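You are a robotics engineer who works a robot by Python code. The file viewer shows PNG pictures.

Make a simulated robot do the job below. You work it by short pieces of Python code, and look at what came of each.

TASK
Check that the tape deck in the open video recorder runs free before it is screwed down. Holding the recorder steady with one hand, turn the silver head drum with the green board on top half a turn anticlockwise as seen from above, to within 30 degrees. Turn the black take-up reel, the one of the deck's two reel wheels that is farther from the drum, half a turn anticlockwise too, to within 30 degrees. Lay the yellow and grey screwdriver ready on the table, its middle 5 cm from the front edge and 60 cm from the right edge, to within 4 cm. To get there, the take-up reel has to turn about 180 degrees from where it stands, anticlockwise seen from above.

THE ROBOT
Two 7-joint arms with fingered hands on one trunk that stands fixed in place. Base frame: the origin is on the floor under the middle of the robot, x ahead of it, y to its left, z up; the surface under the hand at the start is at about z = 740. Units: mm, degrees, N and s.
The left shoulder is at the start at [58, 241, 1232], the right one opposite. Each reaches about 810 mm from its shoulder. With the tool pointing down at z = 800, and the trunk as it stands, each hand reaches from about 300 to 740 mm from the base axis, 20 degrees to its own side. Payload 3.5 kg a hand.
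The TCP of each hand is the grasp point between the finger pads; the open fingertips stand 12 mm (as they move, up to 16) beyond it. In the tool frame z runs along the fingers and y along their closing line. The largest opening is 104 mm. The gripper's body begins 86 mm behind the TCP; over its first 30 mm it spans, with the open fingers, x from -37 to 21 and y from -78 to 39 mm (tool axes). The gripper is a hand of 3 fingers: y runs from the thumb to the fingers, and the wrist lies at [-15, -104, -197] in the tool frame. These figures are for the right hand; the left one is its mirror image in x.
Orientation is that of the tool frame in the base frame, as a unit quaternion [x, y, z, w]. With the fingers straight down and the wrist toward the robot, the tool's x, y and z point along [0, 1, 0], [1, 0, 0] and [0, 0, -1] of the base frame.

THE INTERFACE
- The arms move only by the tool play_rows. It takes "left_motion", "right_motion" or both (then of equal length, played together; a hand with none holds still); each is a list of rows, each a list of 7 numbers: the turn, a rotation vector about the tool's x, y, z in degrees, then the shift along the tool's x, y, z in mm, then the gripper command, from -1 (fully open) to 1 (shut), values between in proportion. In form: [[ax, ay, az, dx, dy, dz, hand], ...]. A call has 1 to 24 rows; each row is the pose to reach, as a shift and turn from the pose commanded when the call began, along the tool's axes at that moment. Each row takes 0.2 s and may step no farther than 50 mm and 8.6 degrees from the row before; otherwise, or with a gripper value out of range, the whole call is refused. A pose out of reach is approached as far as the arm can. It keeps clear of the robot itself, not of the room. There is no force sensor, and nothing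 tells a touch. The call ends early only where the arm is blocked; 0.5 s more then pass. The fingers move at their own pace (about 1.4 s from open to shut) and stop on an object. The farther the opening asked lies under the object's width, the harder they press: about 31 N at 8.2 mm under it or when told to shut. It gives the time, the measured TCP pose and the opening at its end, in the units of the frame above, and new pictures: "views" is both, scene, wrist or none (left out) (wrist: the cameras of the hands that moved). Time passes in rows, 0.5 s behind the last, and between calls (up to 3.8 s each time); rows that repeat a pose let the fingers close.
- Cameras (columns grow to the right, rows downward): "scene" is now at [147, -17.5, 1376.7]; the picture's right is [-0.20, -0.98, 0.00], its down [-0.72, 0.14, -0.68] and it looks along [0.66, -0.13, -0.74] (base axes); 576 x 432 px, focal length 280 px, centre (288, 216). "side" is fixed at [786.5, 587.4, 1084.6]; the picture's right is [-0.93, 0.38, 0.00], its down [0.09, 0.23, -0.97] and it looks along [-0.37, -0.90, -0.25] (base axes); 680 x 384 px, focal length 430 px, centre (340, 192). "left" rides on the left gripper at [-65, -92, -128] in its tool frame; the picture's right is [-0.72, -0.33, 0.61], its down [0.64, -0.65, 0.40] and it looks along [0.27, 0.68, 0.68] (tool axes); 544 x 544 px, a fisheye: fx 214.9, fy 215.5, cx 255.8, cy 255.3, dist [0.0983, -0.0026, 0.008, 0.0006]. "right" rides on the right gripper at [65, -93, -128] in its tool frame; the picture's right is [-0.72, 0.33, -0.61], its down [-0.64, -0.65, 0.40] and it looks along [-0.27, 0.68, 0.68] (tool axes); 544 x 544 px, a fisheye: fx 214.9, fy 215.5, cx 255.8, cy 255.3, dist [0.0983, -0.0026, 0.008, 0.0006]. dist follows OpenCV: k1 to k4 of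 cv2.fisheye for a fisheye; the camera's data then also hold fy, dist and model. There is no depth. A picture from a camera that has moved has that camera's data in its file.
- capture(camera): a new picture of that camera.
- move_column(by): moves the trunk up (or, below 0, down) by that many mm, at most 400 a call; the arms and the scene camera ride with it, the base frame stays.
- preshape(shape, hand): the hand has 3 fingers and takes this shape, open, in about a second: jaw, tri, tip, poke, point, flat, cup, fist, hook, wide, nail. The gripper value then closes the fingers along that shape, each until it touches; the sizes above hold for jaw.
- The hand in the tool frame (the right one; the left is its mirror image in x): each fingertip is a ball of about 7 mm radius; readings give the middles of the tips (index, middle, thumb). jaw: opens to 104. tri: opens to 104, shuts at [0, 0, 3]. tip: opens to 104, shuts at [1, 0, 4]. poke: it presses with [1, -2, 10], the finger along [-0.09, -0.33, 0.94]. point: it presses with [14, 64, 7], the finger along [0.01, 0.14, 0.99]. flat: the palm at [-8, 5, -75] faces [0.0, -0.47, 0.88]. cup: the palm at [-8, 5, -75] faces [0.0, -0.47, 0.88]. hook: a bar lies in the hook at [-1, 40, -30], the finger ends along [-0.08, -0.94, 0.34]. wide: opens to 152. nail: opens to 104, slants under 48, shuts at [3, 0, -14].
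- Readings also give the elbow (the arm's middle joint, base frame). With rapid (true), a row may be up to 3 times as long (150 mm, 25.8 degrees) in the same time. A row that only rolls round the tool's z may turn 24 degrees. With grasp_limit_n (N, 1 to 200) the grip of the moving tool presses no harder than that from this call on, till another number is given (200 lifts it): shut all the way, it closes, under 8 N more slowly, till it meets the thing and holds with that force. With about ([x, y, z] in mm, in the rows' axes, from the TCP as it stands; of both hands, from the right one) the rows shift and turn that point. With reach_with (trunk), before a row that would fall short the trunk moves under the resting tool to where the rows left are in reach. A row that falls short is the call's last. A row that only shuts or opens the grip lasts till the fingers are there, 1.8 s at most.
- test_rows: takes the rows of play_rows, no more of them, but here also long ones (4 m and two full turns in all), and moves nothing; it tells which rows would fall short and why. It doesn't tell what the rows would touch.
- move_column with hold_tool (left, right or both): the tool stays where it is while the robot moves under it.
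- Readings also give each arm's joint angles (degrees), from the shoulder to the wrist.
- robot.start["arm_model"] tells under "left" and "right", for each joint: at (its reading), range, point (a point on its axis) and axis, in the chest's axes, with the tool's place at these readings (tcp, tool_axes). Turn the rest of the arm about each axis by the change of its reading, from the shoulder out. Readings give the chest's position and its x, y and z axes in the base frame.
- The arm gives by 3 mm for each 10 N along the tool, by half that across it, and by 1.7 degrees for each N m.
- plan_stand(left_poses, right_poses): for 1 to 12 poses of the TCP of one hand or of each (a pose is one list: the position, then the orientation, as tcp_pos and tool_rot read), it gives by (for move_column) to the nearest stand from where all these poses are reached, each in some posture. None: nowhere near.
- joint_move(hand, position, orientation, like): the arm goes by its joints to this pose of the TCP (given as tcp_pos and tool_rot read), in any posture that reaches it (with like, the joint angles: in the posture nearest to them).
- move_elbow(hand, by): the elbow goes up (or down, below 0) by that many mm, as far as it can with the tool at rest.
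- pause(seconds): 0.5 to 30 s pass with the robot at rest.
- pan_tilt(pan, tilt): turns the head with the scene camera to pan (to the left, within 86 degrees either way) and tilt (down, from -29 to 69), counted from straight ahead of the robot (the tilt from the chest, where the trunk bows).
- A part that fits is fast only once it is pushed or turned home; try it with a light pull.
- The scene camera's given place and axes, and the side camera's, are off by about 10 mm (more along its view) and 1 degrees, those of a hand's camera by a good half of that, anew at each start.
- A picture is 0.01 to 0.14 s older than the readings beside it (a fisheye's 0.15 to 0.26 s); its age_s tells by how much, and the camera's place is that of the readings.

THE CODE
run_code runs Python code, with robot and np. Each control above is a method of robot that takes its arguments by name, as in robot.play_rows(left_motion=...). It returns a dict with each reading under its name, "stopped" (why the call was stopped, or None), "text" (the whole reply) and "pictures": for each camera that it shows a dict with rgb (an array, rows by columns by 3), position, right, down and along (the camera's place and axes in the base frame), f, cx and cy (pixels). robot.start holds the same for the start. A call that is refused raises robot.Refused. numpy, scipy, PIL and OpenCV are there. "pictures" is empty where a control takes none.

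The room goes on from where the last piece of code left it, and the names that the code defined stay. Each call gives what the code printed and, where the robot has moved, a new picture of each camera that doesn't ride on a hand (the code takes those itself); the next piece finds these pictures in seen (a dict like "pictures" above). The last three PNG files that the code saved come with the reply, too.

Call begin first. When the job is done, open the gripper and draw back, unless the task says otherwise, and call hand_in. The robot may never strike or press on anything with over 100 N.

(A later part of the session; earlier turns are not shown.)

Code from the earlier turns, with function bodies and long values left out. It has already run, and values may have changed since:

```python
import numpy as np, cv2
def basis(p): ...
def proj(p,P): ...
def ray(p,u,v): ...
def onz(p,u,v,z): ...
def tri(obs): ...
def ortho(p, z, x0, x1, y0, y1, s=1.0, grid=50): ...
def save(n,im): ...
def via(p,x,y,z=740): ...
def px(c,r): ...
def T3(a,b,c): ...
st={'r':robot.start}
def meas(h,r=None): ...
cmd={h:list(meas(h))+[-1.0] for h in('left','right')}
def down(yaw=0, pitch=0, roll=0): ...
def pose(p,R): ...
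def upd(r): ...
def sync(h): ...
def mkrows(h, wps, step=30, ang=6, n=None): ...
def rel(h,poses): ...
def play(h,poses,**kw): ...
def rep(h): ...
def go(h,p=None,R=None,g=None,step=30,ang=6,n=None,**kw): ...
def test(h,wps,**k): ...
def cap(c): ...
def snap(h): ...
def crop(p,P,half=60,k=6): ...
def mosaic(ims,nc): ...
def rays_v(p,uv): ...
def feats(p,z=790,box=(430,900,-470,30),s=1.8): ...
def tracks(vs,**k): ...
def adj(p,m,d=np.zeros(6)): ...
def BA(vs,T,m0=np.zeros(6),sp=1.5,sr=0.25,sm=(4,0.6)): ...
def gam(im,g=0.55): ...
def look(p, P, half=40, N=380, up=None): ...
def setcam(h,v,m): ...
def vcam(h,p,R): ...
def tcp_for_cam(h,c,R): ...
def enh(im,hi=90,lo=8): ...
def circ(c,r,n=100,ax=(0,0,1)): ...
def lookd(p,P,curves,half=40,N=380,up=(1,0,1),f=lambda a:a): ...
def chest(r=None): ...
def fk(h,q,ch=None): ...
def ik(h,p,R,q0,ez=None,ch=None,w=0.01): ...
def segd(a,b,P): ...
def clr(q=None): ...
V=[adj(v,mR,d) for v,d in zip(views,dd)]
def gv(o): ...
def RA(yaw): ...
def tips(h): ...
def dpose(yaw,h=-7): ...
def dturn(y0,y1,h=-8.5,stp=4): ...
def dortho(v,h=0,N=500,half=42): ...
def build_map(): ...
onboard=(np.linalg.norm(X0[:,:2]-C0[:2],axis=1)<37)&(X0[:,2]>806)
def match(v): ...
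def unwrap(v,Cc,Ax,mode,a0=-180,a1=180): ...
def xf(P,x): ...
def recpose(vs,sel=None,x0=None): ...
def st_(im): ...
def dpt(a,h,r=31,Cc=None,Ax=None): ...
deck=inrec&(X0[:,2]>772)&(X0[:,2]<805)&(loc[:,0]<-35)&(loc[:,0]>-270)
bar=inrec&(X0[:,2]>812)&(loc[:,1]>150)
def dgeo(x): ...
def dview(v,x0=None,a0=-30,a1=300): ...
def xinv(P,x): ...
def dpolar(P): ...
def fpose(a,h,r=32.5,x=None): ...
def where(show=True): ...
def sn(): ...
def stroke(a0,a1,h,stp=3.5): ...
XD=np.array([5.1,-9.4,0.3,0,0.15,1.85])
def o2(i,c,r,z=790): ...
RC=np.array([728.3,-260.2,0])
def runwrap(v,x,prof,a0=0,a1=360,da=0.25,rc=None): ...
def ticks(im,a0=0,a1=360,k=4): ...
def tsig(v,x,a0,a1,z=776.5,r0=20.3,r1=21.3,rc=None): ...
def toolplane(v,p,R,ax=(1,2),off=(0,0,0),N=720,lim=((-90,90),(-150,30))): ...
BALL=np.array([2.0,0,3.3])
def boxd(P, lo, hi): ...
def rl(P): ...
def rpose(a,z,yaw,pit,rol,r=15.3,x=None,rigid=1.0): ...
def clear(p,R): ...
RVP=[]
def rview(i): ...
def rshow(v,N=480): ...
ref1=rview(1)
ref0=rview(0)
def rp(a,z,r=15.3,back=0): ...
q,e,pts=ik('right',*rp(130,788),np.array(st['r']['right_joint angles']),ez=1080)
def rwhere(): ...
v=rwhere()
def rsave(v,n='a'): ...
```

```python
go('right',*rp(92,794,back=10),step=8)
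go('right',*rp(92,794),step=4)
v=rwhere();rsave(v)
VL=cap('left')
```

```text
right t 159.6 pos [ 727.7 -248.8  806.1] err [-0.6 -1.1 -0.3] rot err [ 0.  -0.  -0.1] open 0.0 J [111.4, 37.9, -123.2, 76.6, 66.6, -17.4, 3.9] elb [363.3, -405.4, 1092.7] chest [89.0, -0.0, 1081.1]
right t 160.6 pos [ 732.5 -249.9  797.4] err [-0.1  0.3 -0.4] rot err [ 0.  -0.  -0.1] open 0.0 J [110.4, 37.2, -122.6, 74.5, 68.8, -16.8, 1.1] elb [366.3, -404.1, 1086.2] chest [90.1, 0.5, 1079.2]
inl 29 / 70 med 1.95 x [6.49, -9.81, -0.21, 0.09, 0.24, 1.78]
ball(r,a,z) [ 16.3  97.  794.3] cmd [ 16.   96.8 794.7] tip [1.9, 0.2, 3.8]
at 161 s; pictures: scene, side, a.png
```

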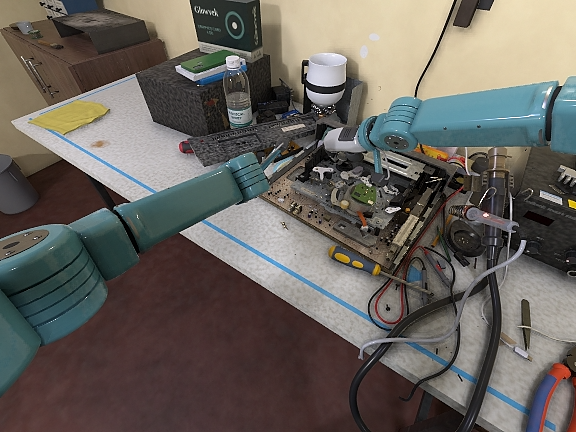

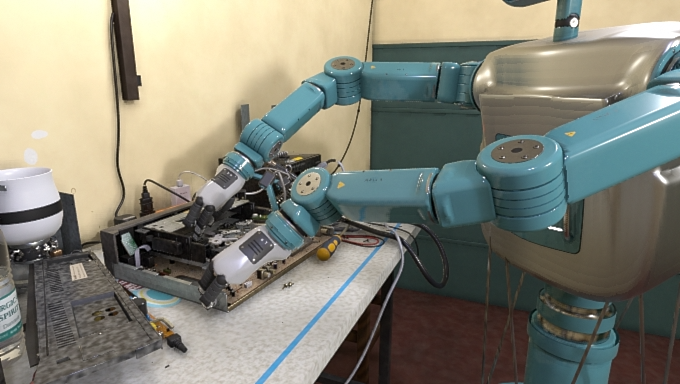

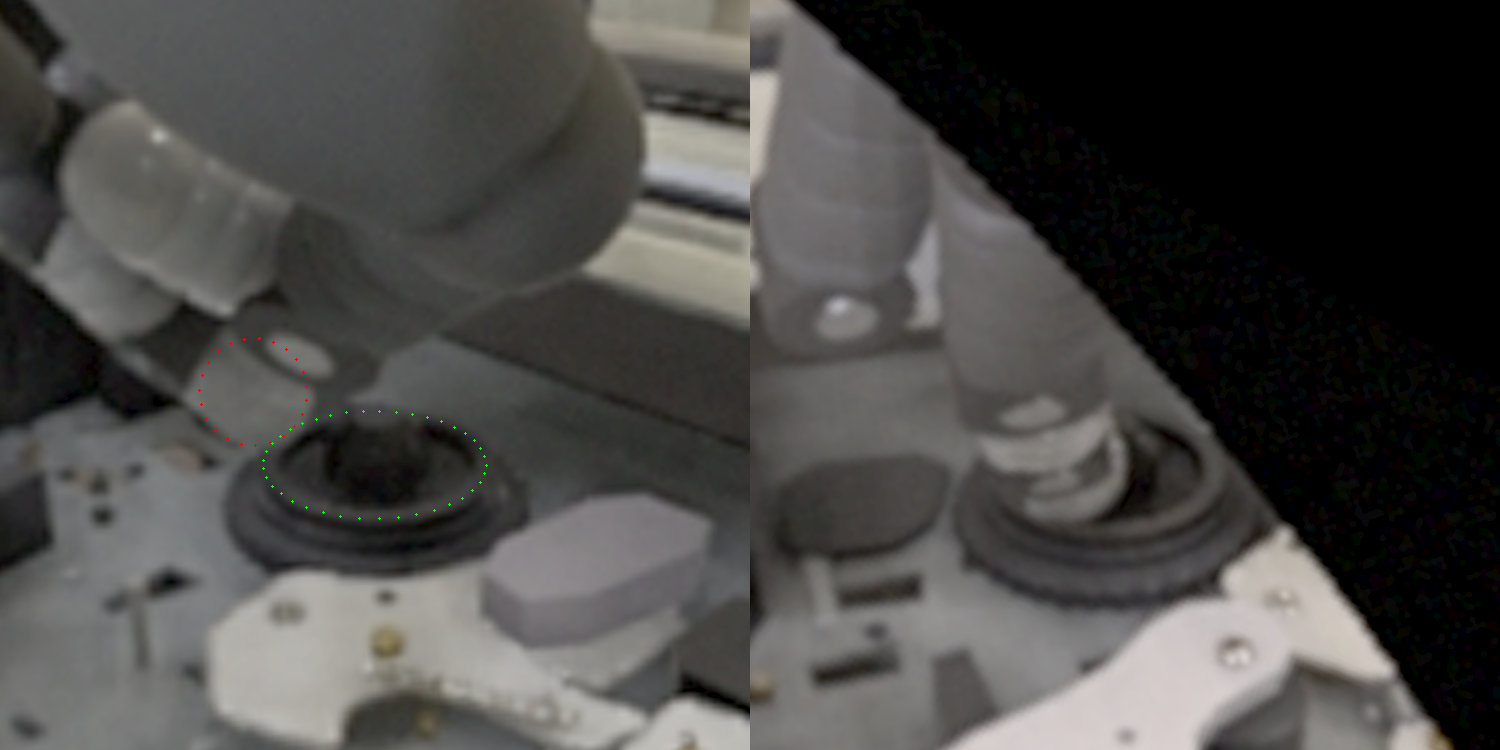

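```python
from scipy.ndimage import gaussian_filter1d as gf, map_coordinates as mc
VLf=dict(VL)
u0,v0=proj(VLf,xf([*RC[:2],778],XD));print(u0,v0)
def gray(v): return v['rgb'].astype(np.float32).mean(2)
# fit pixel offset from the flange outline against the light plate
def edgefit(g,P1,P2):
    best=[]
    for du in np.arange(-6,6,0.25):
        for dv in np.arange(-6,6,0.25):
            a=proj(VLf,P1)+[du,dv];b=proj(VLf,P2)+[du,dv]
            best.append(((mc(g,[b[:,1],b[:,0]],order=1)-mc(g,[a[:,1],a[:,0]],order=1)).mean(),du,dv))
    return max(best)
def arc(r,z,a0,a1,n=60):
    t=np.radians(np.linspace(a0,a1,n));return xf(RC+np.c_[r*np.cos(t),r*np.sin(t),z+0*t],XD)
b=edgefit(gray(VL),np.vstack([arc(20.2,775,40,135),arc(12,782,120,250)]),np.vstack([arc(21.8,774.5,40,135),arc(13.6,782,120,250)]));print(b)
VLf['cx']+=b[1];VLf['cy']+=b[2]
G0=gray(VL);msk=np.zeros(G0.shape,np.uint8)
for P,rr in(([735,-228,774],13),([700,-190,801],16)):
    c=proj(VLf,xf(P,XD));cv2.circle(msk,(int(c[0]),int(c[1])),rr,255,-1)
def lframe():
    f=cap('left');g=gray(f);W=np.eye(2,3,dtype=np.float32)
    try: cc,W=cv2.findTransformECC(G0,g,W,cv2.MOTION_TRANSLATION,(3,50,1e-5),msk,1)
    except Exception as e: print('ecc fail')
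    q=dict(VLf);q['rgb']=f['rgb'];q['cx']+=W[0,2];q['cy']+=W[1,2];q['sh']=W[:,2].copy();return q
ptl=[(r,776) for r in np.arange(17,24,0.1)]
def lsig(q,a0=70,a1=145):
    im=runwrap(q,XD,[(r,776) for r in np.arange(19.6,21.0,0.1)],a0,a1,0.25).astype(float).mean((0,2));b=gf(im,25)
    t=np.radians(np.arange(a0,a1,0.25));s=(im-b)/(b+5)*np.hanning(len(t));A=(s*np.exp(-1j*35*t)).mean()
    return (-np.degrees(np.angle(A))/35)%(360/35),abs(A)*100
F=[lframe() for i in range(3)]
for q in F: print(q['sh'],lsig(q))
save('a',np.vstack([ticks(enh(runwrap(q,XD,ptl,30,180,0.125),150),30,180,8) for q in F]))
```

```text
494.17310595797017 350.7075791982115
(np.float32(21.779646), np.float64(-4.0), np.float64(-1.0))
[0. 0.] (np.float64(6.3946343603295315), np.float64(0.9118856135570687))
[0. 0.] (np.float64(5.944621793580817), np.float64(0.7106759786924334))
[0. 0.] (np.float64(6.888404825419675), np.float64(1.0775562667638636))
at 161 s; pictures: a.png
```

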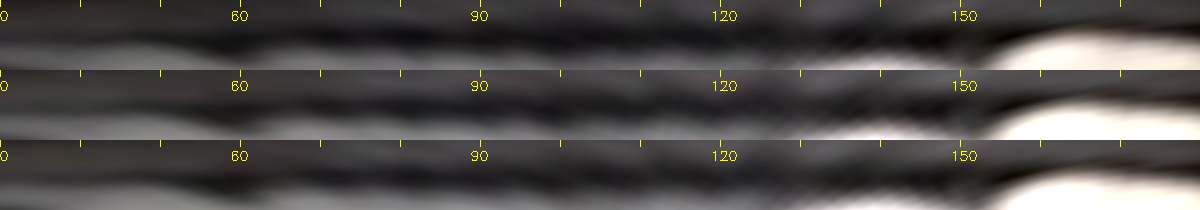

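```python
def lmeas(n=4,a0=58,a1=135):
    Fs=[lframe() for i in range(n)]
    im=np.mean([runwrap(q,XD,[(r,776) for r in np.arange(18.5,23,0.25)],a0,a1,0.25).astype(float).mean(2) for q in Fs],0)
    b=gf(im,22,axis=1);t=np.radians(np.arange(a0,a1,0.25));s=(im-b)/(b+8)
    return dict(A=(s*np.hanning(len(t))*np.exp(-1j*35*t)).mean(1),s=s,q=Fs[-1])
PER=360/35
def dph(m,m0):
    c=(m['A']*np.conj(m0['A'])).sum();return -np.degrees(np.angle(c))/35,abs(c)/np.linalg.norm(m['A'])/np.linalg.norm(m0['A'])
M0=lmeas(8);print(np.abs(M0['A'])*100);print(dph(lmeas(),M0),dph(lmeas(),M0))
for z in(791.5,790,788.7,787.5):
    play('right',[(*rp(92,z,15.0),-1)]*3);print('z',z,'err',meas('right')[0]-cmd['right'][0]);v=rwhere();m=lmeas();print('  dph',np.round(dph(m,M0),2).tolist(),m['q']['sh'])
rsave(v)
```

```text
[0.6 0.7 0.7 0.8 0.9 1.  1.1 1.  0.7 0.4 0.7 1.1 1.1 1.2 1.3 1.3 1.1 0.8]
(np.float64(-0.1067861830448452), np.float64(0.9965134136486149)) (np.float64(0.015574777417487298), np.float64(0.9924541205211729))
z 791.5 err [ 0.9 -0.5 -0.4]
inl 23 / 61 med 15.16 x [7.22, -9.89, 0.55, -0.06, 0.38, 1.64]
ball(r,a,z) [ 15.7  96.1 791.4] cmd [ 16.3  98.9 791.8] tip [1.9, 0.2, 3.8]
  dph [0.15, 0.96] [ 0.1 -0.1]
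z 790 err [-0.3 -0.1 -0.5]
inl 20 / 57 med 2.31 x [6.32, -9.02, 0.99, -0.07, 0.37, 1.47]
ball(r,a,z) [ 15.6  97.3 789.3] cmd [ 15.7  96.  789.8] tip [1.9, 0.2, 3.8]
  dph [0.33, 0.95] [ 0.1 -0. ]
z 788.7 err [-0.1 -0.5  0.3]
inl 25 / 52 med 1.41 x [6.73, -10.36, 1.37, -0.06, 0.37, 1.84]
ball(r,a,z) [ 15.7  97.9 788.5] cmd [ 16.2  97.1 788.2] tip [1.9, 0.2, 3.8]
  dph [0.13, 0.95] [ 0.2 -0.1]
z 787.5 err [-0.3  1.4 -0.6]
inl 7 / 50 med 8.45 x [10.21, -25.31, -4.83, 5.48, -1.18, 8.33]
ball(r,a,z) [ 16.  108.9 788. ] cmd [ 14.7 110.2 788.8] tip [1.9, 0.2, 3.8]
  dph [0.02, 0.91] [ 0.2 -0.1]
at 164 s; pictures: scene, side, a.png
```

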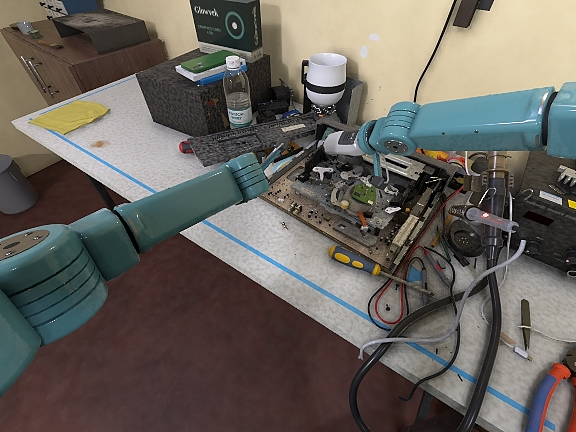

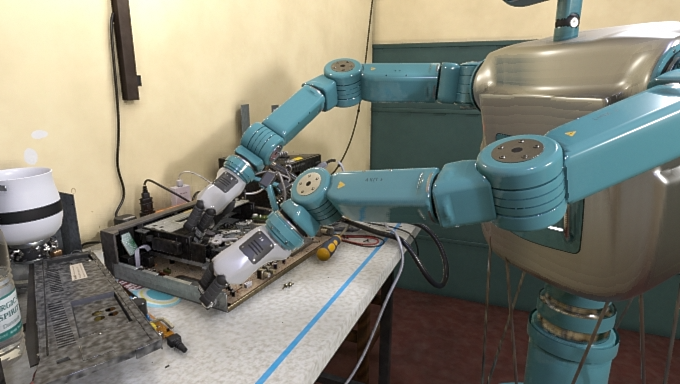

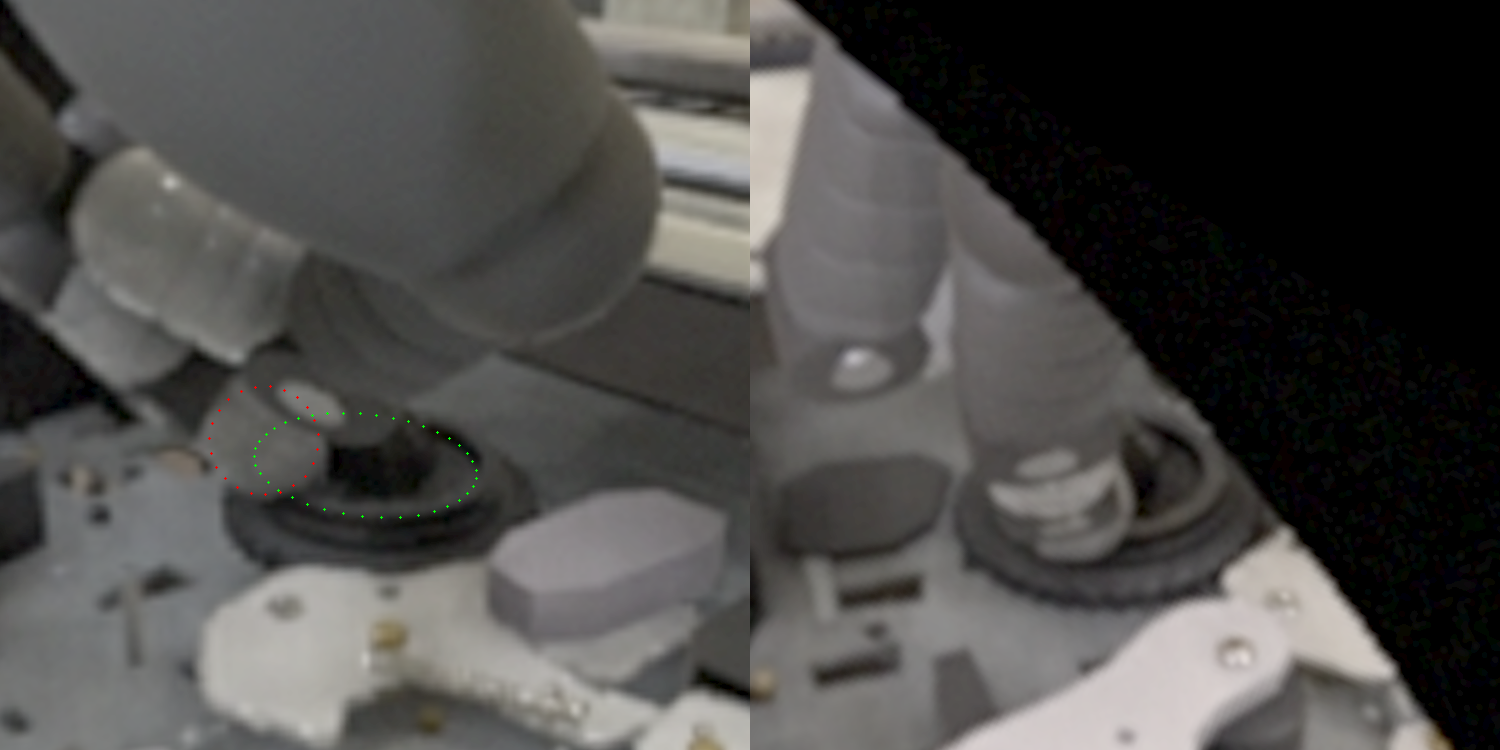

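```python
trk={'m':lmeas(),'tot':0.0,'log':[]};trk['tot']=dph(trk['m'],M0)[0]
def upd_trk(exp=2.5,tag=''):
    m=lmeas();d,c=dph(m,trk['m']);d=(d-exp+PER/2)%PER-PER/2+exp
    trk['tot']+=d;ab=dph(m,M0)[0];trk['m']=m;trk['log'].append((tag,d,m))
    off=(ab-trk['tot']+PER/2)%PER-PER/2
    print(tag,'d %.1f corr %.2f tot %.1f absoff %.1f amp %.1f'%(d,c,trk['tot'],off,np.linalg.norm(m['A'])*100),st['r']['right_fingertips'][0]);return d
def rstep(a,z,r=15.0,exp=2.5):
    res=play('right',[(*rp(a,z,r),-1)]*2);return upd_trk(exp,'a%.0f z%.1f'%(a,z))
for a in(95,98,101,104): rstep(a,787.3)
```

```text
a95 z787.3 d -0.1 corr 0.94 tot -0.1 absoff 0.0 amp 5.1 [1.9, 0.2, 3.8]
a98 z787.3 d -0.2 corr 0.99 tot -0.3 absoff 0.1 amp 4.7 [1.7, -0.2, 2.9]
a101 z787.3 d -0.1 corr 0.98 tot -0.4 absoff 0.2 amp 4.8 [1.7, -0.2, 2.9]
a104 z787.3 d 0.6 corr 0.94 tot 0.2 absoff 0.2 amp 5.1 [1.7, -0.2, 2.9]
at 166 s; pictures: scene, side
```

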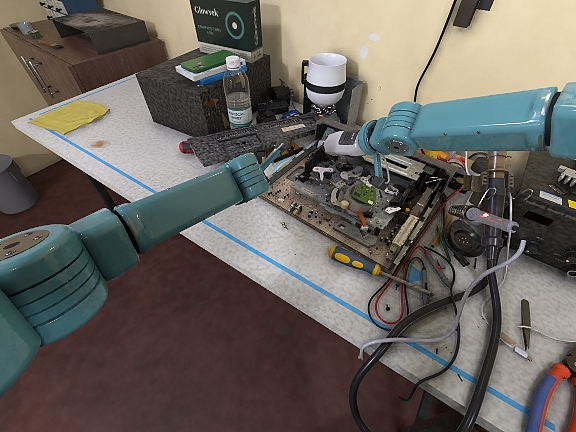

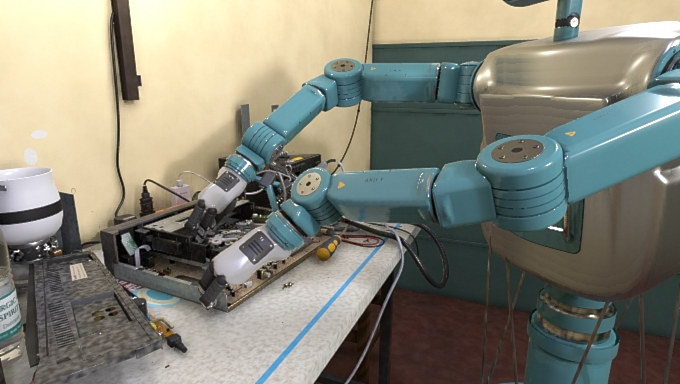

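```python
rstep(104,786.3,exp=0)
for a in(107,110,113,116): rstep(a,786.3)
v=rwhere();rsave(v)
save('b',cv2.resize(np.clip(128+600*np.array([l[2]['s'][10:17].mean(0) for l in trk['log']]),0,255).astype(np.uint8),None,fx=3,fy=20,interpolation=cv2.INTER_NEAREST))
```

```text
a104 z786.3 d -0.1 corr 0.99 tot 0.1 absoff 0.2 amp 5.1 [1.7, -0.2, 2.9]
a107 z786.3 d 0.0 corr 1.00 tot 0.1 absoff 0.1 amp 5.3 [1.7, -0.2, 2.9]
a110 z786.3 d 0.3 corr 0.99 tot 0.5 absoff 0.2 amp 6.2 [1.7, -0.2, 2.9]
a113 z786.3 d 0.2 corr 0.98 tot 0.7 absoff 0.2 amp 5.3 [1.7, -0.2, 2.9]
a116 z786.3 d 0.0 corr 0.99 tot 0.7 absoff 0.1 amp 5.0 [1.7, -0.2, 2.9]
inl 15 / 64 med 80.4 x [6.72, -10.79, -0.11, -0.06, 0.08, 1.74]
ball(r,a,z) [ 15.6 118.2 786.3] cmd [ 17.3 118.3 786.6] tip [1.7, -0.2, 2.9]
at 169 s; pictures: scene, side, a.png, b.png
```

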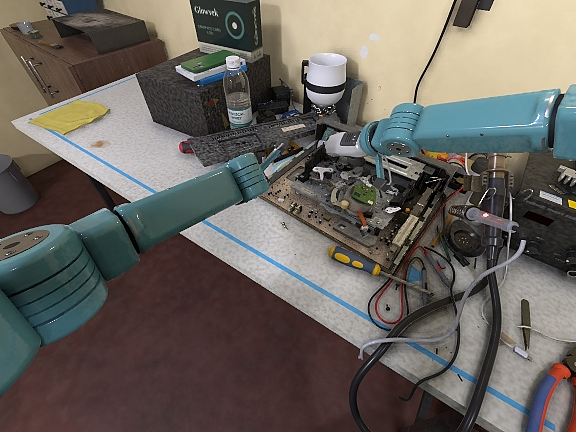

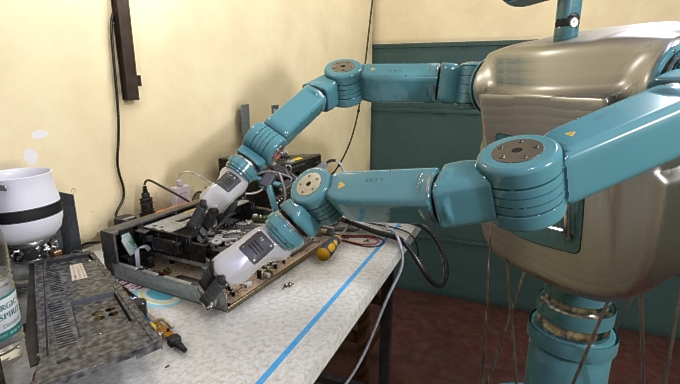

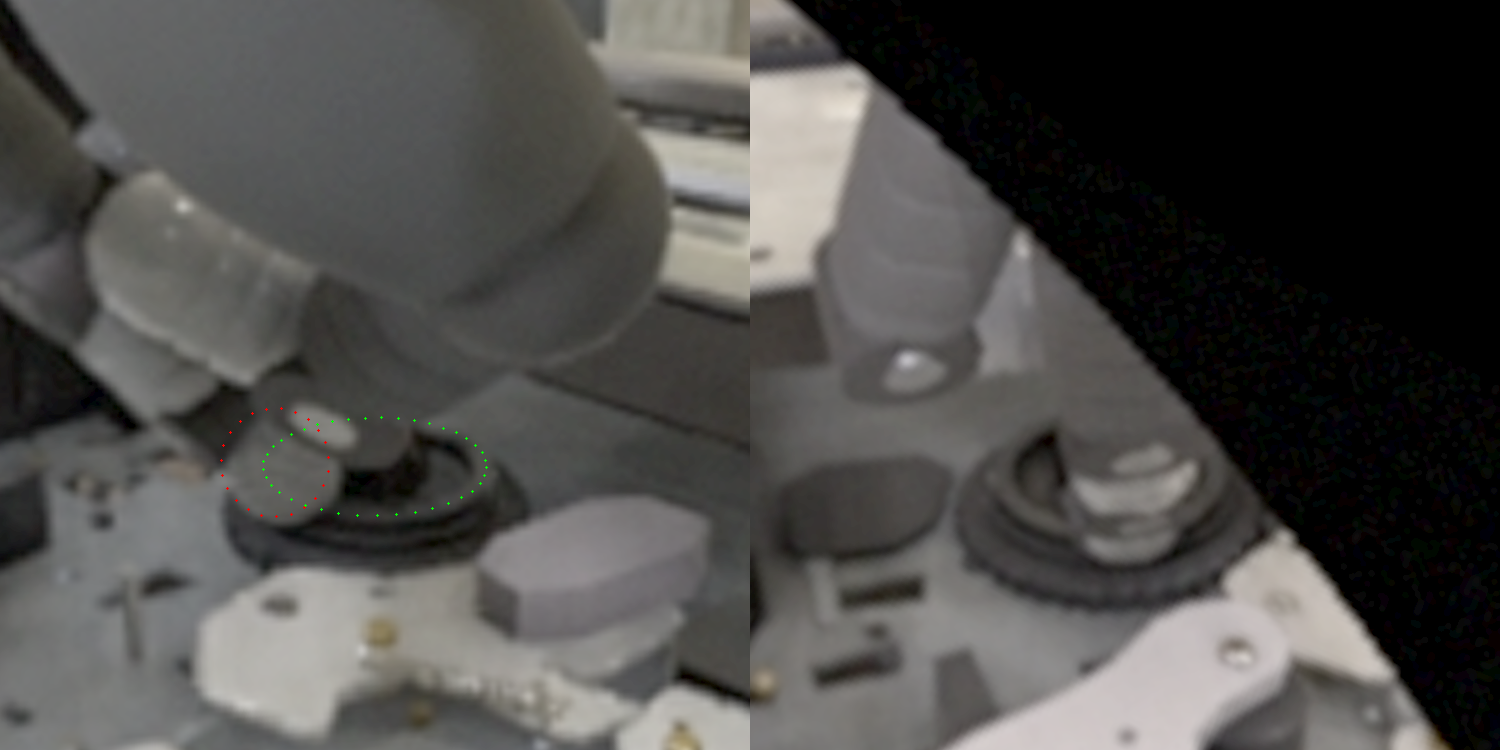

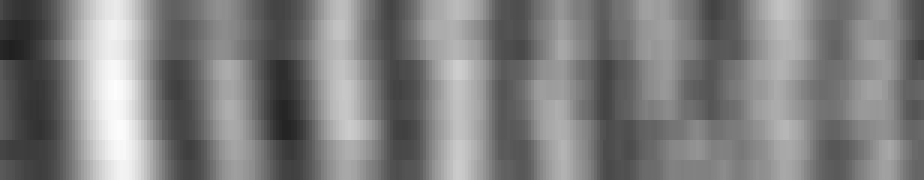

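```python
def rleave(a,z):
    go('right',*rp(a,z+6,15.0),step=3)
    go('right',*rp(a,z+6,15.0,back=100),step=20)
    go('right',RVP[0][0]+[-40,20,55],RVP[0][1],step=25)
rleave(116,786.3);upd_trk(0,'left')
w1=rview(0)
save('a',mosaic([rshow(ref0,700),rshow(w1,700)],2))
```

```text
right t 169.7 pos [ 726.2 -252.2  796.9] err [-0.4  0.   0.8] rot err [-0.1  0.  -0.2] open 0.0 J [109.8, 38.9, -121.4, 76.5, 65.6, -17.5, 3.0] elb [360.1, -412.3, 1082.7] chest [90.1, 0.5, 1079.3]
right t 171.4 pos [ 683.8 -227.8  882.6] err [ 0.9 -0.5  0.1] rot err [-0.1  0.  -0.2] open 0.0 J [120.4, 45.6, -117.8, 94.9, 62.1, -31.3, 9.8] elb [332.9, -436.0, 1127.7] chest [89.4, -0.7, 1080.3]
right t 173.7 pos [ 759.3 -319.3  913.1] err [ 0.3 -0.2 -0.2] rot err [ 0.3 -0.1 -0. ] open 0.0 J [98.7, 47.0, -93.4, 87.5, 11.3, -52.7, 74.6] elb [332.6, -441.6, 1051.8] chest [90.2, 0.6, 1080.5]
left d 0.3 corr 0.93 tot 1.0 absoff 0.1 amp 4.7 [1.7, -0.2, 2.9]
right t 175.1 pos [ 799.9 -340.4  858.8] err [ 0.9 -1.3  0.5] rot err [-0.  -0.2 -0. ] open 0.0 J [93.6, 40.1, -94.6, 69.0, 5.7, -40.6, 79.4] elb [355.2, -414.5, 1028.2] chest [90.1, -0.2, 1079.1]
inl 39 / 100 med 4.28 x [6.62, -8.59, -1.23, -0.1, -0.12, 1.94]
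at 176 s; pictures: scene, side, a.png
```

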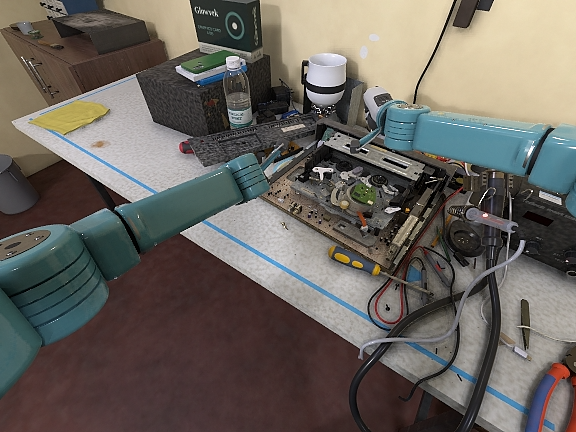

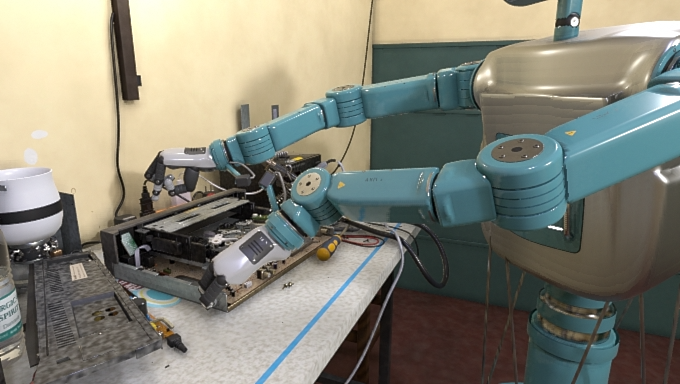

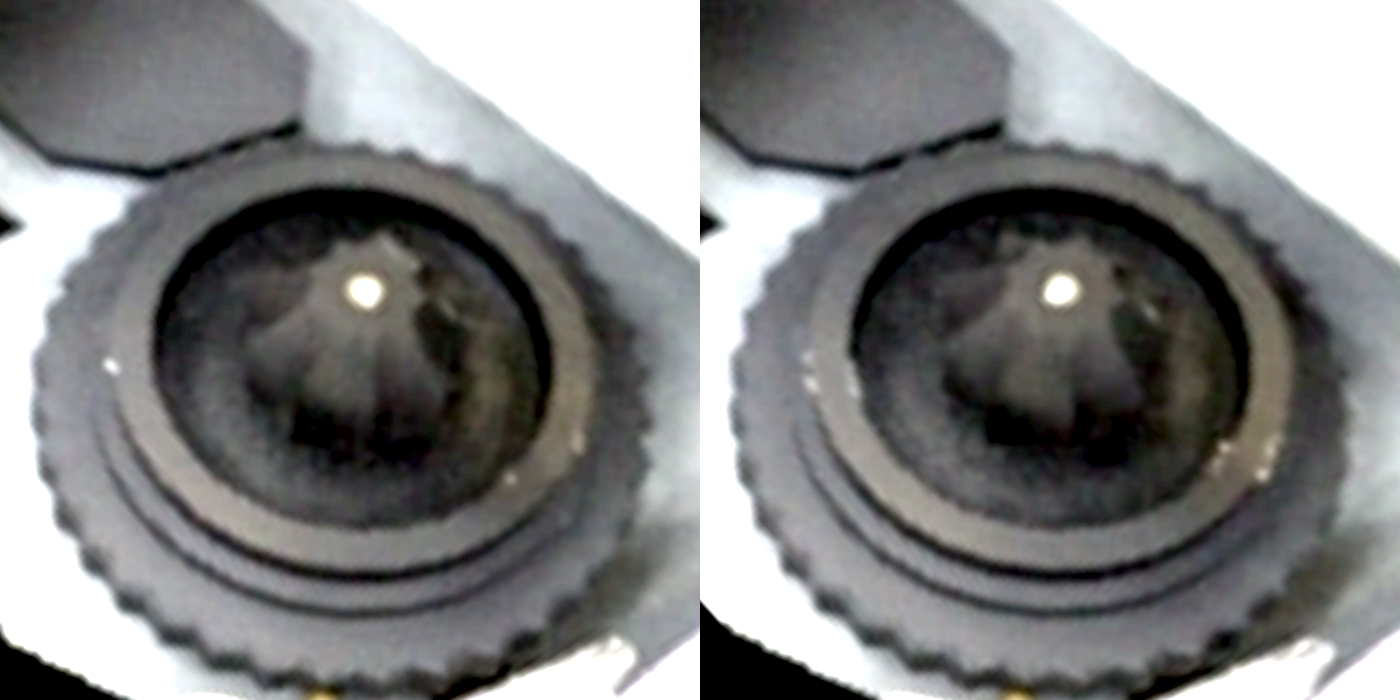

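```python
def elbow_to(z):
    d=z-st['r']['right_elbow'][2]
    if d>10: upd(robot.move_elbow(hand='right',by=float(d)))
    print('elbow',st['r']['right_elbow'],'clr',round(clr()))
def rapproach(a):
    go('right',RVP[0][0]+[-40,20,55],RVP[0][1],step=20);elbow_to(1100)
    go('right',*rp(a,793,15.0,back=100),step=20);elbow_to(1140)
    go('right',*rp(a,793,15.0,back=15),step=15)
    go('right',*rp(a,793,15.0),step=5)
rapproach(90)
trk['tot']=0.1;upd_trk(0,'hover')
rstep(90,789,exp=0);rstep(90,786.3,exp=0)
a=90
for z in(785.5,784.7,783.9):
    rstep(a,z,exp=0);a+=3;d1=rstep(a,z);a+=3;d2=rstep(a,z);print(meas('right')[0]-cmd['right'][0])
    if d1+d2>2.5:break
v=rwhere();rsave(v)
```

```text
right t 176.9 pos [ 759.2 -318.3  913.4] err [0.2 0.8 0.1] rot err [-0.  -0.4  0. ] open 0.0 J [99.6, 47.0, -94.7, 87.8, 11.3, -52.7, 75.3] elb [335.6, -442.0, 1055.3] chest [90.0, -0.1, 1079.4]
elbow [339.0, -435.3, 1091.8] clr 171
right t 180.5 pos [ 687.7 -225.7  885.4] err [-1.7 -0.1  2.2] rot err [-0.1 -0.1  0.1] open 0.0 J [126.0, 42.3, -125.9, 93.5, 64.3, -26.6, 12.6] elb [337.9, -425.2, 1146.6] chest [90.3, -0.1, 1079.4]
elbow [337.9, -425.2, 1146.6] clr 218
right t 182.2 pos [ 725.3 -248.2  811.1] err [-1.3 -1.4  1.4] rot err [ 0.1 -0.   0. ] open 0.0 J [113.2, 38.3, -124.0, 78.0, 66.7, -17.6, 4.4] elb [361.7, -409.8, 1095.1] chest [91.1, -0.1, 1078.4]
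right t 183.4 pos [ 732.7 -251.1  798.4] err [-0.5 -0.6  1.6] rot err [0. 0. 0.] open 0.0 J [109.9, 37.3, -122.4, 74.1, 69.7, -16.4, -0.2] elb [359.9, -407.1, 1083.0] chest [89.4, -1.2, 1081.0]
hover d -0.7 corr 0.92 tot -0.6 absoff 0.8 amp 4.1 [1.7, -0.2, 2.9]
a90 z789.0 d -0.1 corr 0.95 tot -0.7 absoff 1.0 amp 5.2 [1.7, -0.2, 2.9]
a90 z786.3 d -0.1 corr 0.98 tot -0.8 absoff 1.0 amp 4.4 [2.6, -1.1, 2.5]
a90 z785.5 d -0.2 corr 0.95 tot -1.0 absoff 1.1 amp 5.4 [2.6, -1.1, 2.5]
a93 z785.5 d -2.3 corr 0.73 tot -3.3 absoff 1.1 amp 4.4 [1.6, 1.1, 3.4]
a96 z785.5 d 2.8 corr 0.86 tot -0.5 absoff 1.0 amp 4.6 [2.5, -0.4, 2.0]
[-0.7  0.4  1.6]
a96 z784.7 d -1.4 corr 0.93 tot -2.0 absoff 1.0 amp 3.1 [2.6, 1.6, 3.4]
a99 z784.7 d -0.5 corr 0.95 tot -2.5 absoff 0.9 amp 5.5 [1.7, -2.1, 2.9]
a102 z784.7 d 6.0 corr 0.98 tot 3.5 absoff 0.9 amp 6.0 [3.5, -5.2, 1.2]
[0.1 1.  0.2]
inl 8 / 50 med 93.9 x [10.68, -27.01, -6.59, 5.65, -1.4, 8.43]
ball(r,a,z) [ 17.9 115.9 787.2] cmd [ 17.1 118.1 787.1] tip [3.5, -5.2, 1.2]
at 189 s; pictures: scene, side, a.png
```

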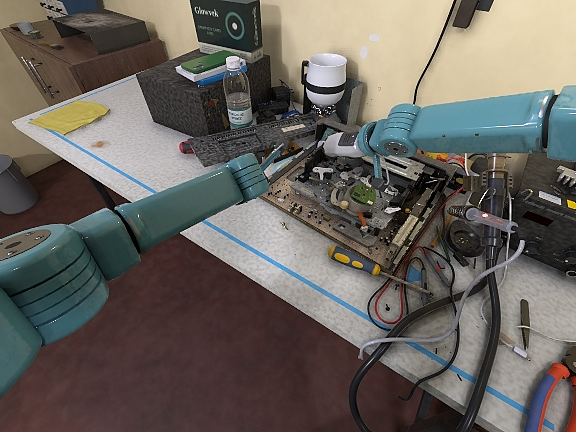

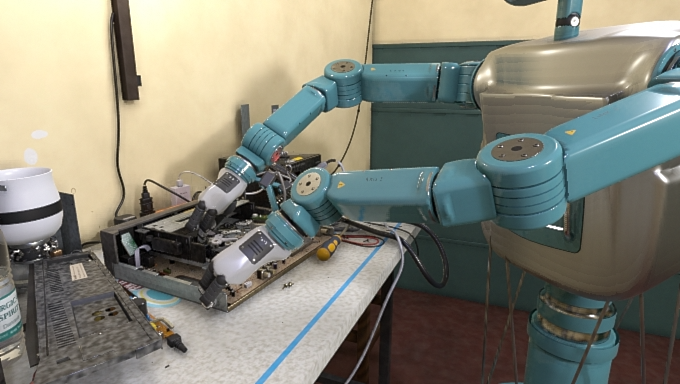

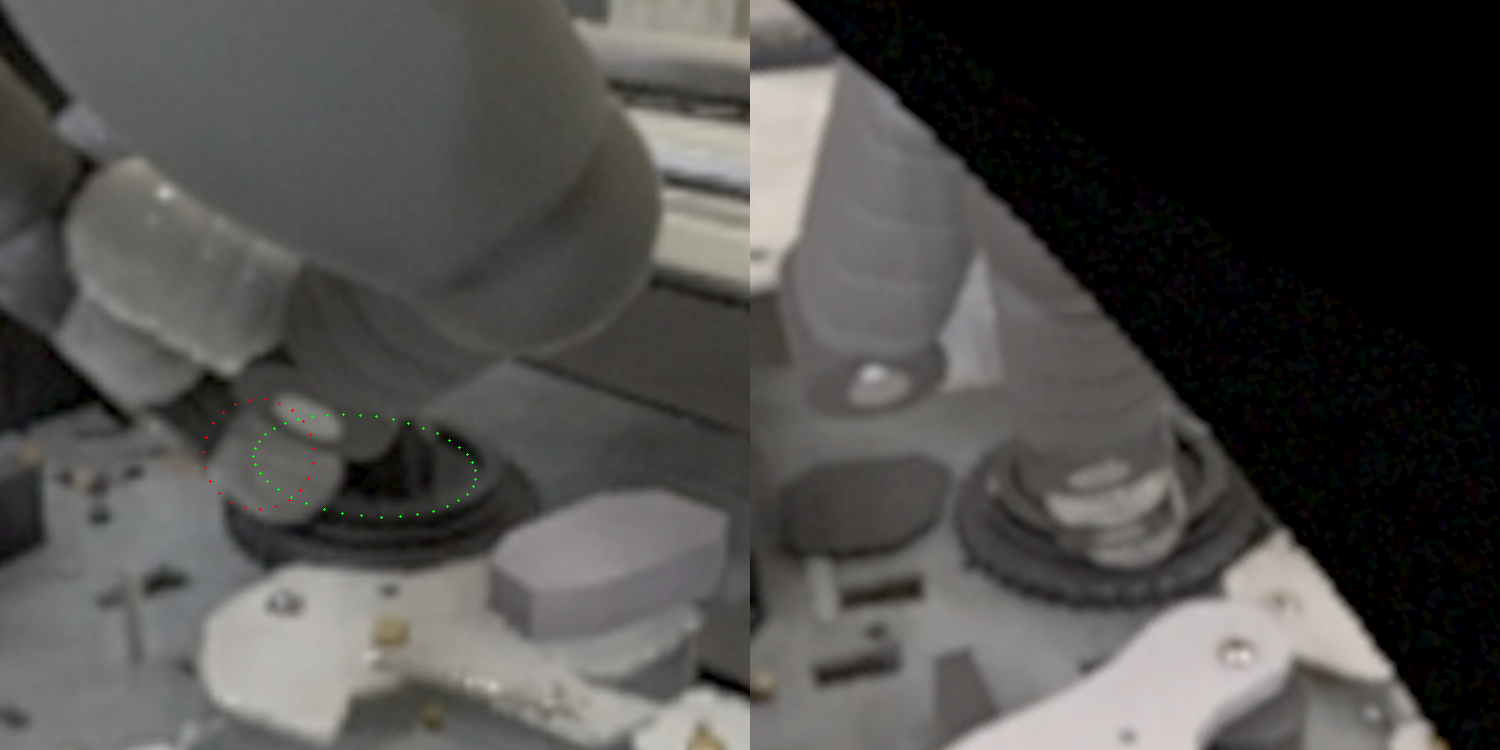

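```python
for i in range(3):
    upd(robot.pause(seconds=0.6));upd_trk(0,'rest')
def lcrop(q,N=300,half=26): return enh(look(q,xf([*RC[:2],784],XD),half,N,up=(0,0,1)),150)
ims=[]
for tag,d,m in trk['log'][-15:]:
    im=np.ascontiguousarray(lcrop(m['q']));cv2.putText(im,'%s %.1f'%(tag,d),(4,14),0,0.5,(255,255,0),1)
    for c in range(50,300,25):cv2.line(im,(c,285),(c,300),(0,255,255),1)
    ims.append(im)
save('a',mosaic(ims,5))
```

```text
rest d -1.2 corr 0.95 tot 2.3 absoff 1.0 amp 6.2 [2.9, -6.2, 0.0]
rest d -0.7 corr 0.98 tot 1.7 absoff 0.9 amp 5.5 [3.3, -4.8, 0.8]
rest d -3.2 corr 0.90 tot -1.5 absoff 0.7 amp 6.1 [3.3, -4.8, 0.8]
at 191 s; pictures: scene, side, a.png
```

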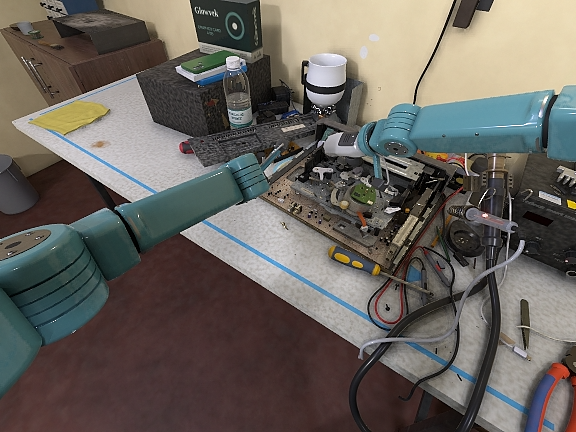

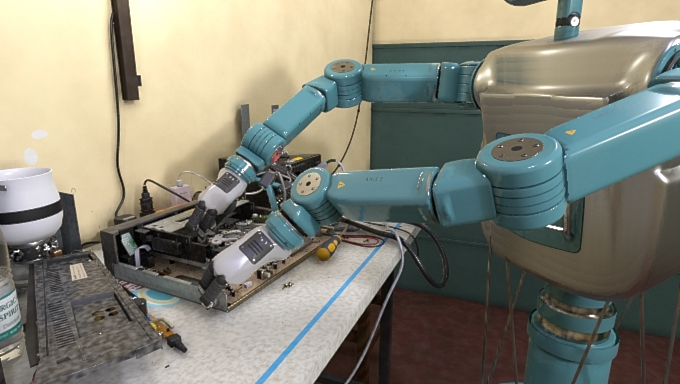

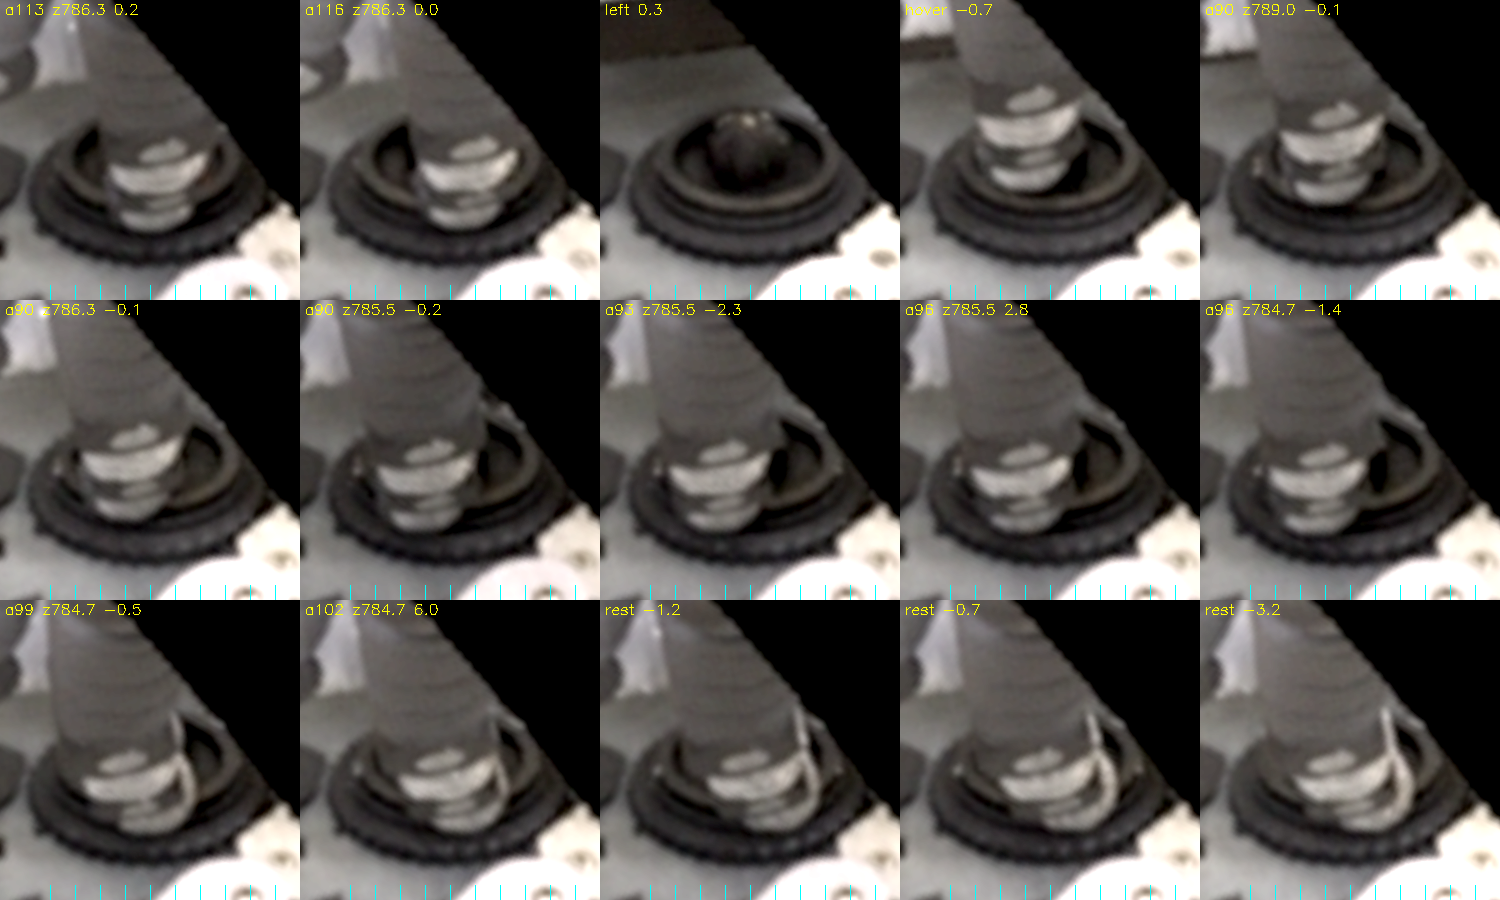

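```python
n1=len(trk['log'])
for z in(785.2,785.7,786.2,786.7,787.2,787.8,788.5,790): rstep(102,z,exp=0)
def lstrip(n,nc=5):
    ims=[]
    for tag,d,m in trk['log'][n:]:
        im=np.ascontiguousarray(lcrop(m['q']));cv2.putText(im,'%s %.1f'%(tag,d),(4,14),0,0.5,(255,255,0),1)
        for c in range(50,300,25):cv2.line(im,(c,285),(c,300),(0,255,255),1)
        ims.append(im)
    return mosaic(ims,nc)
rleave(102,787);upd_trk(0,'left');elbow_to(1100)
save('b',lstrip(n1-1))
w2=rview(0)
save('a',mosaic([rshow(w1,700),rshow(w2,700)],2))
```

```text
a102 z785.2 d 2.2 corr 0.94 tot 0.7 absoff 0.8 amp 4.8 [3.3, -4.8, 0.8]
a102 z785.7 d -2.0 corr 0.90 tot -1.3 absoff 0.7 amp 3.9 [3.3, -4.8, 0.8]
a102 z786.2 d 4.5 corr 0.90 tot 3.2 absoff 0.8 amp 5.7 [1.8, -1.0, 2.3]
a102 z786.7 d -4.7 corr 0.92 tot -1.5 absoff 0.6 amp 5.4 [2.4, 1.3, 3.0]
a102 z787.2 d 1.2 corr 0.95 tot -0.3 absoff 0.8 amp 4.8 [2.4, 1.3, 3.0]
a102 z787.8 d 0.1 corr 0.98 tot -0.2 absoff 0.7 amp 4.6 [2.4, 1.3, 3.0]
a102 z788.5 d -0.0 corr 0.97 tot -0.3 absoff 0.7 amp 4.7 [2.4, 1.3, 3.0]
a102 z790.0 d 0.3 corr 0.97 tot 0.1 absoff 0.7 amp 4.3 [2.4, 1.3, 3.0]
right t 196.9 pos [ 728.6 -250.7  797.6] err [-1.5  0.2  0.8] rot err [ 0.1 -0.   0. ] open 0.0 J [109.5, 38.2, -121.3, 75.3, 67.3, -17.1, 1.3] elb [359.5, -409.1, 1080.5] chest [89.6, -1.1, 1080.9]
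right t 198.3 pos [ 686.1 -226.9  883.1] err [-0.2 -0.9 -0.1] rot err [ 0.1 -0.   0. ] open 0.0 J [121.7, 45.2, -118.6, 94.5, 63.6, -30.7, 9.1] elb [334.9, -435.9, 1129.1] chest [90.2, -0.0, 1078.0]
right t 200.8 pos [ 759.3 -319.8  913.5] err [ 0.3 -0.7  0.2] rot err [-0. -0.  0.] open 0.0 J [99.2, 47.0, -94.0, 87.6, 11.6, -52.7, 74.6] elb [335.0, -442.7, 1052.1] chest [90.0, 0.0, 1079.9]
left d 0.6 corr 0.86 tot 0.7 absoff 0.7 amp 4.9 [2.4, 1.3, 3.0]
elbow [340.3, -433.4, 1102.9] clr 177
right t 203.3 pos [ 800.5 -336.6  859.7] err [1.5 2.5 1.4] rot err [-0. -0.  0.] open 0.0 J [104.9, 37.4, -115.7, 69.1, 7.9, -39.9, 94.3] elb [364.0, -403.6, 1066.0] chest [89.0, -0.4, 1080.9]
inl 31 / 80 med 1.93 x [6.9, -7.68, 0.89, 0.01, 0.08, 1.83]
at 204 s; pictures: scene, side, b.png, a.png
```

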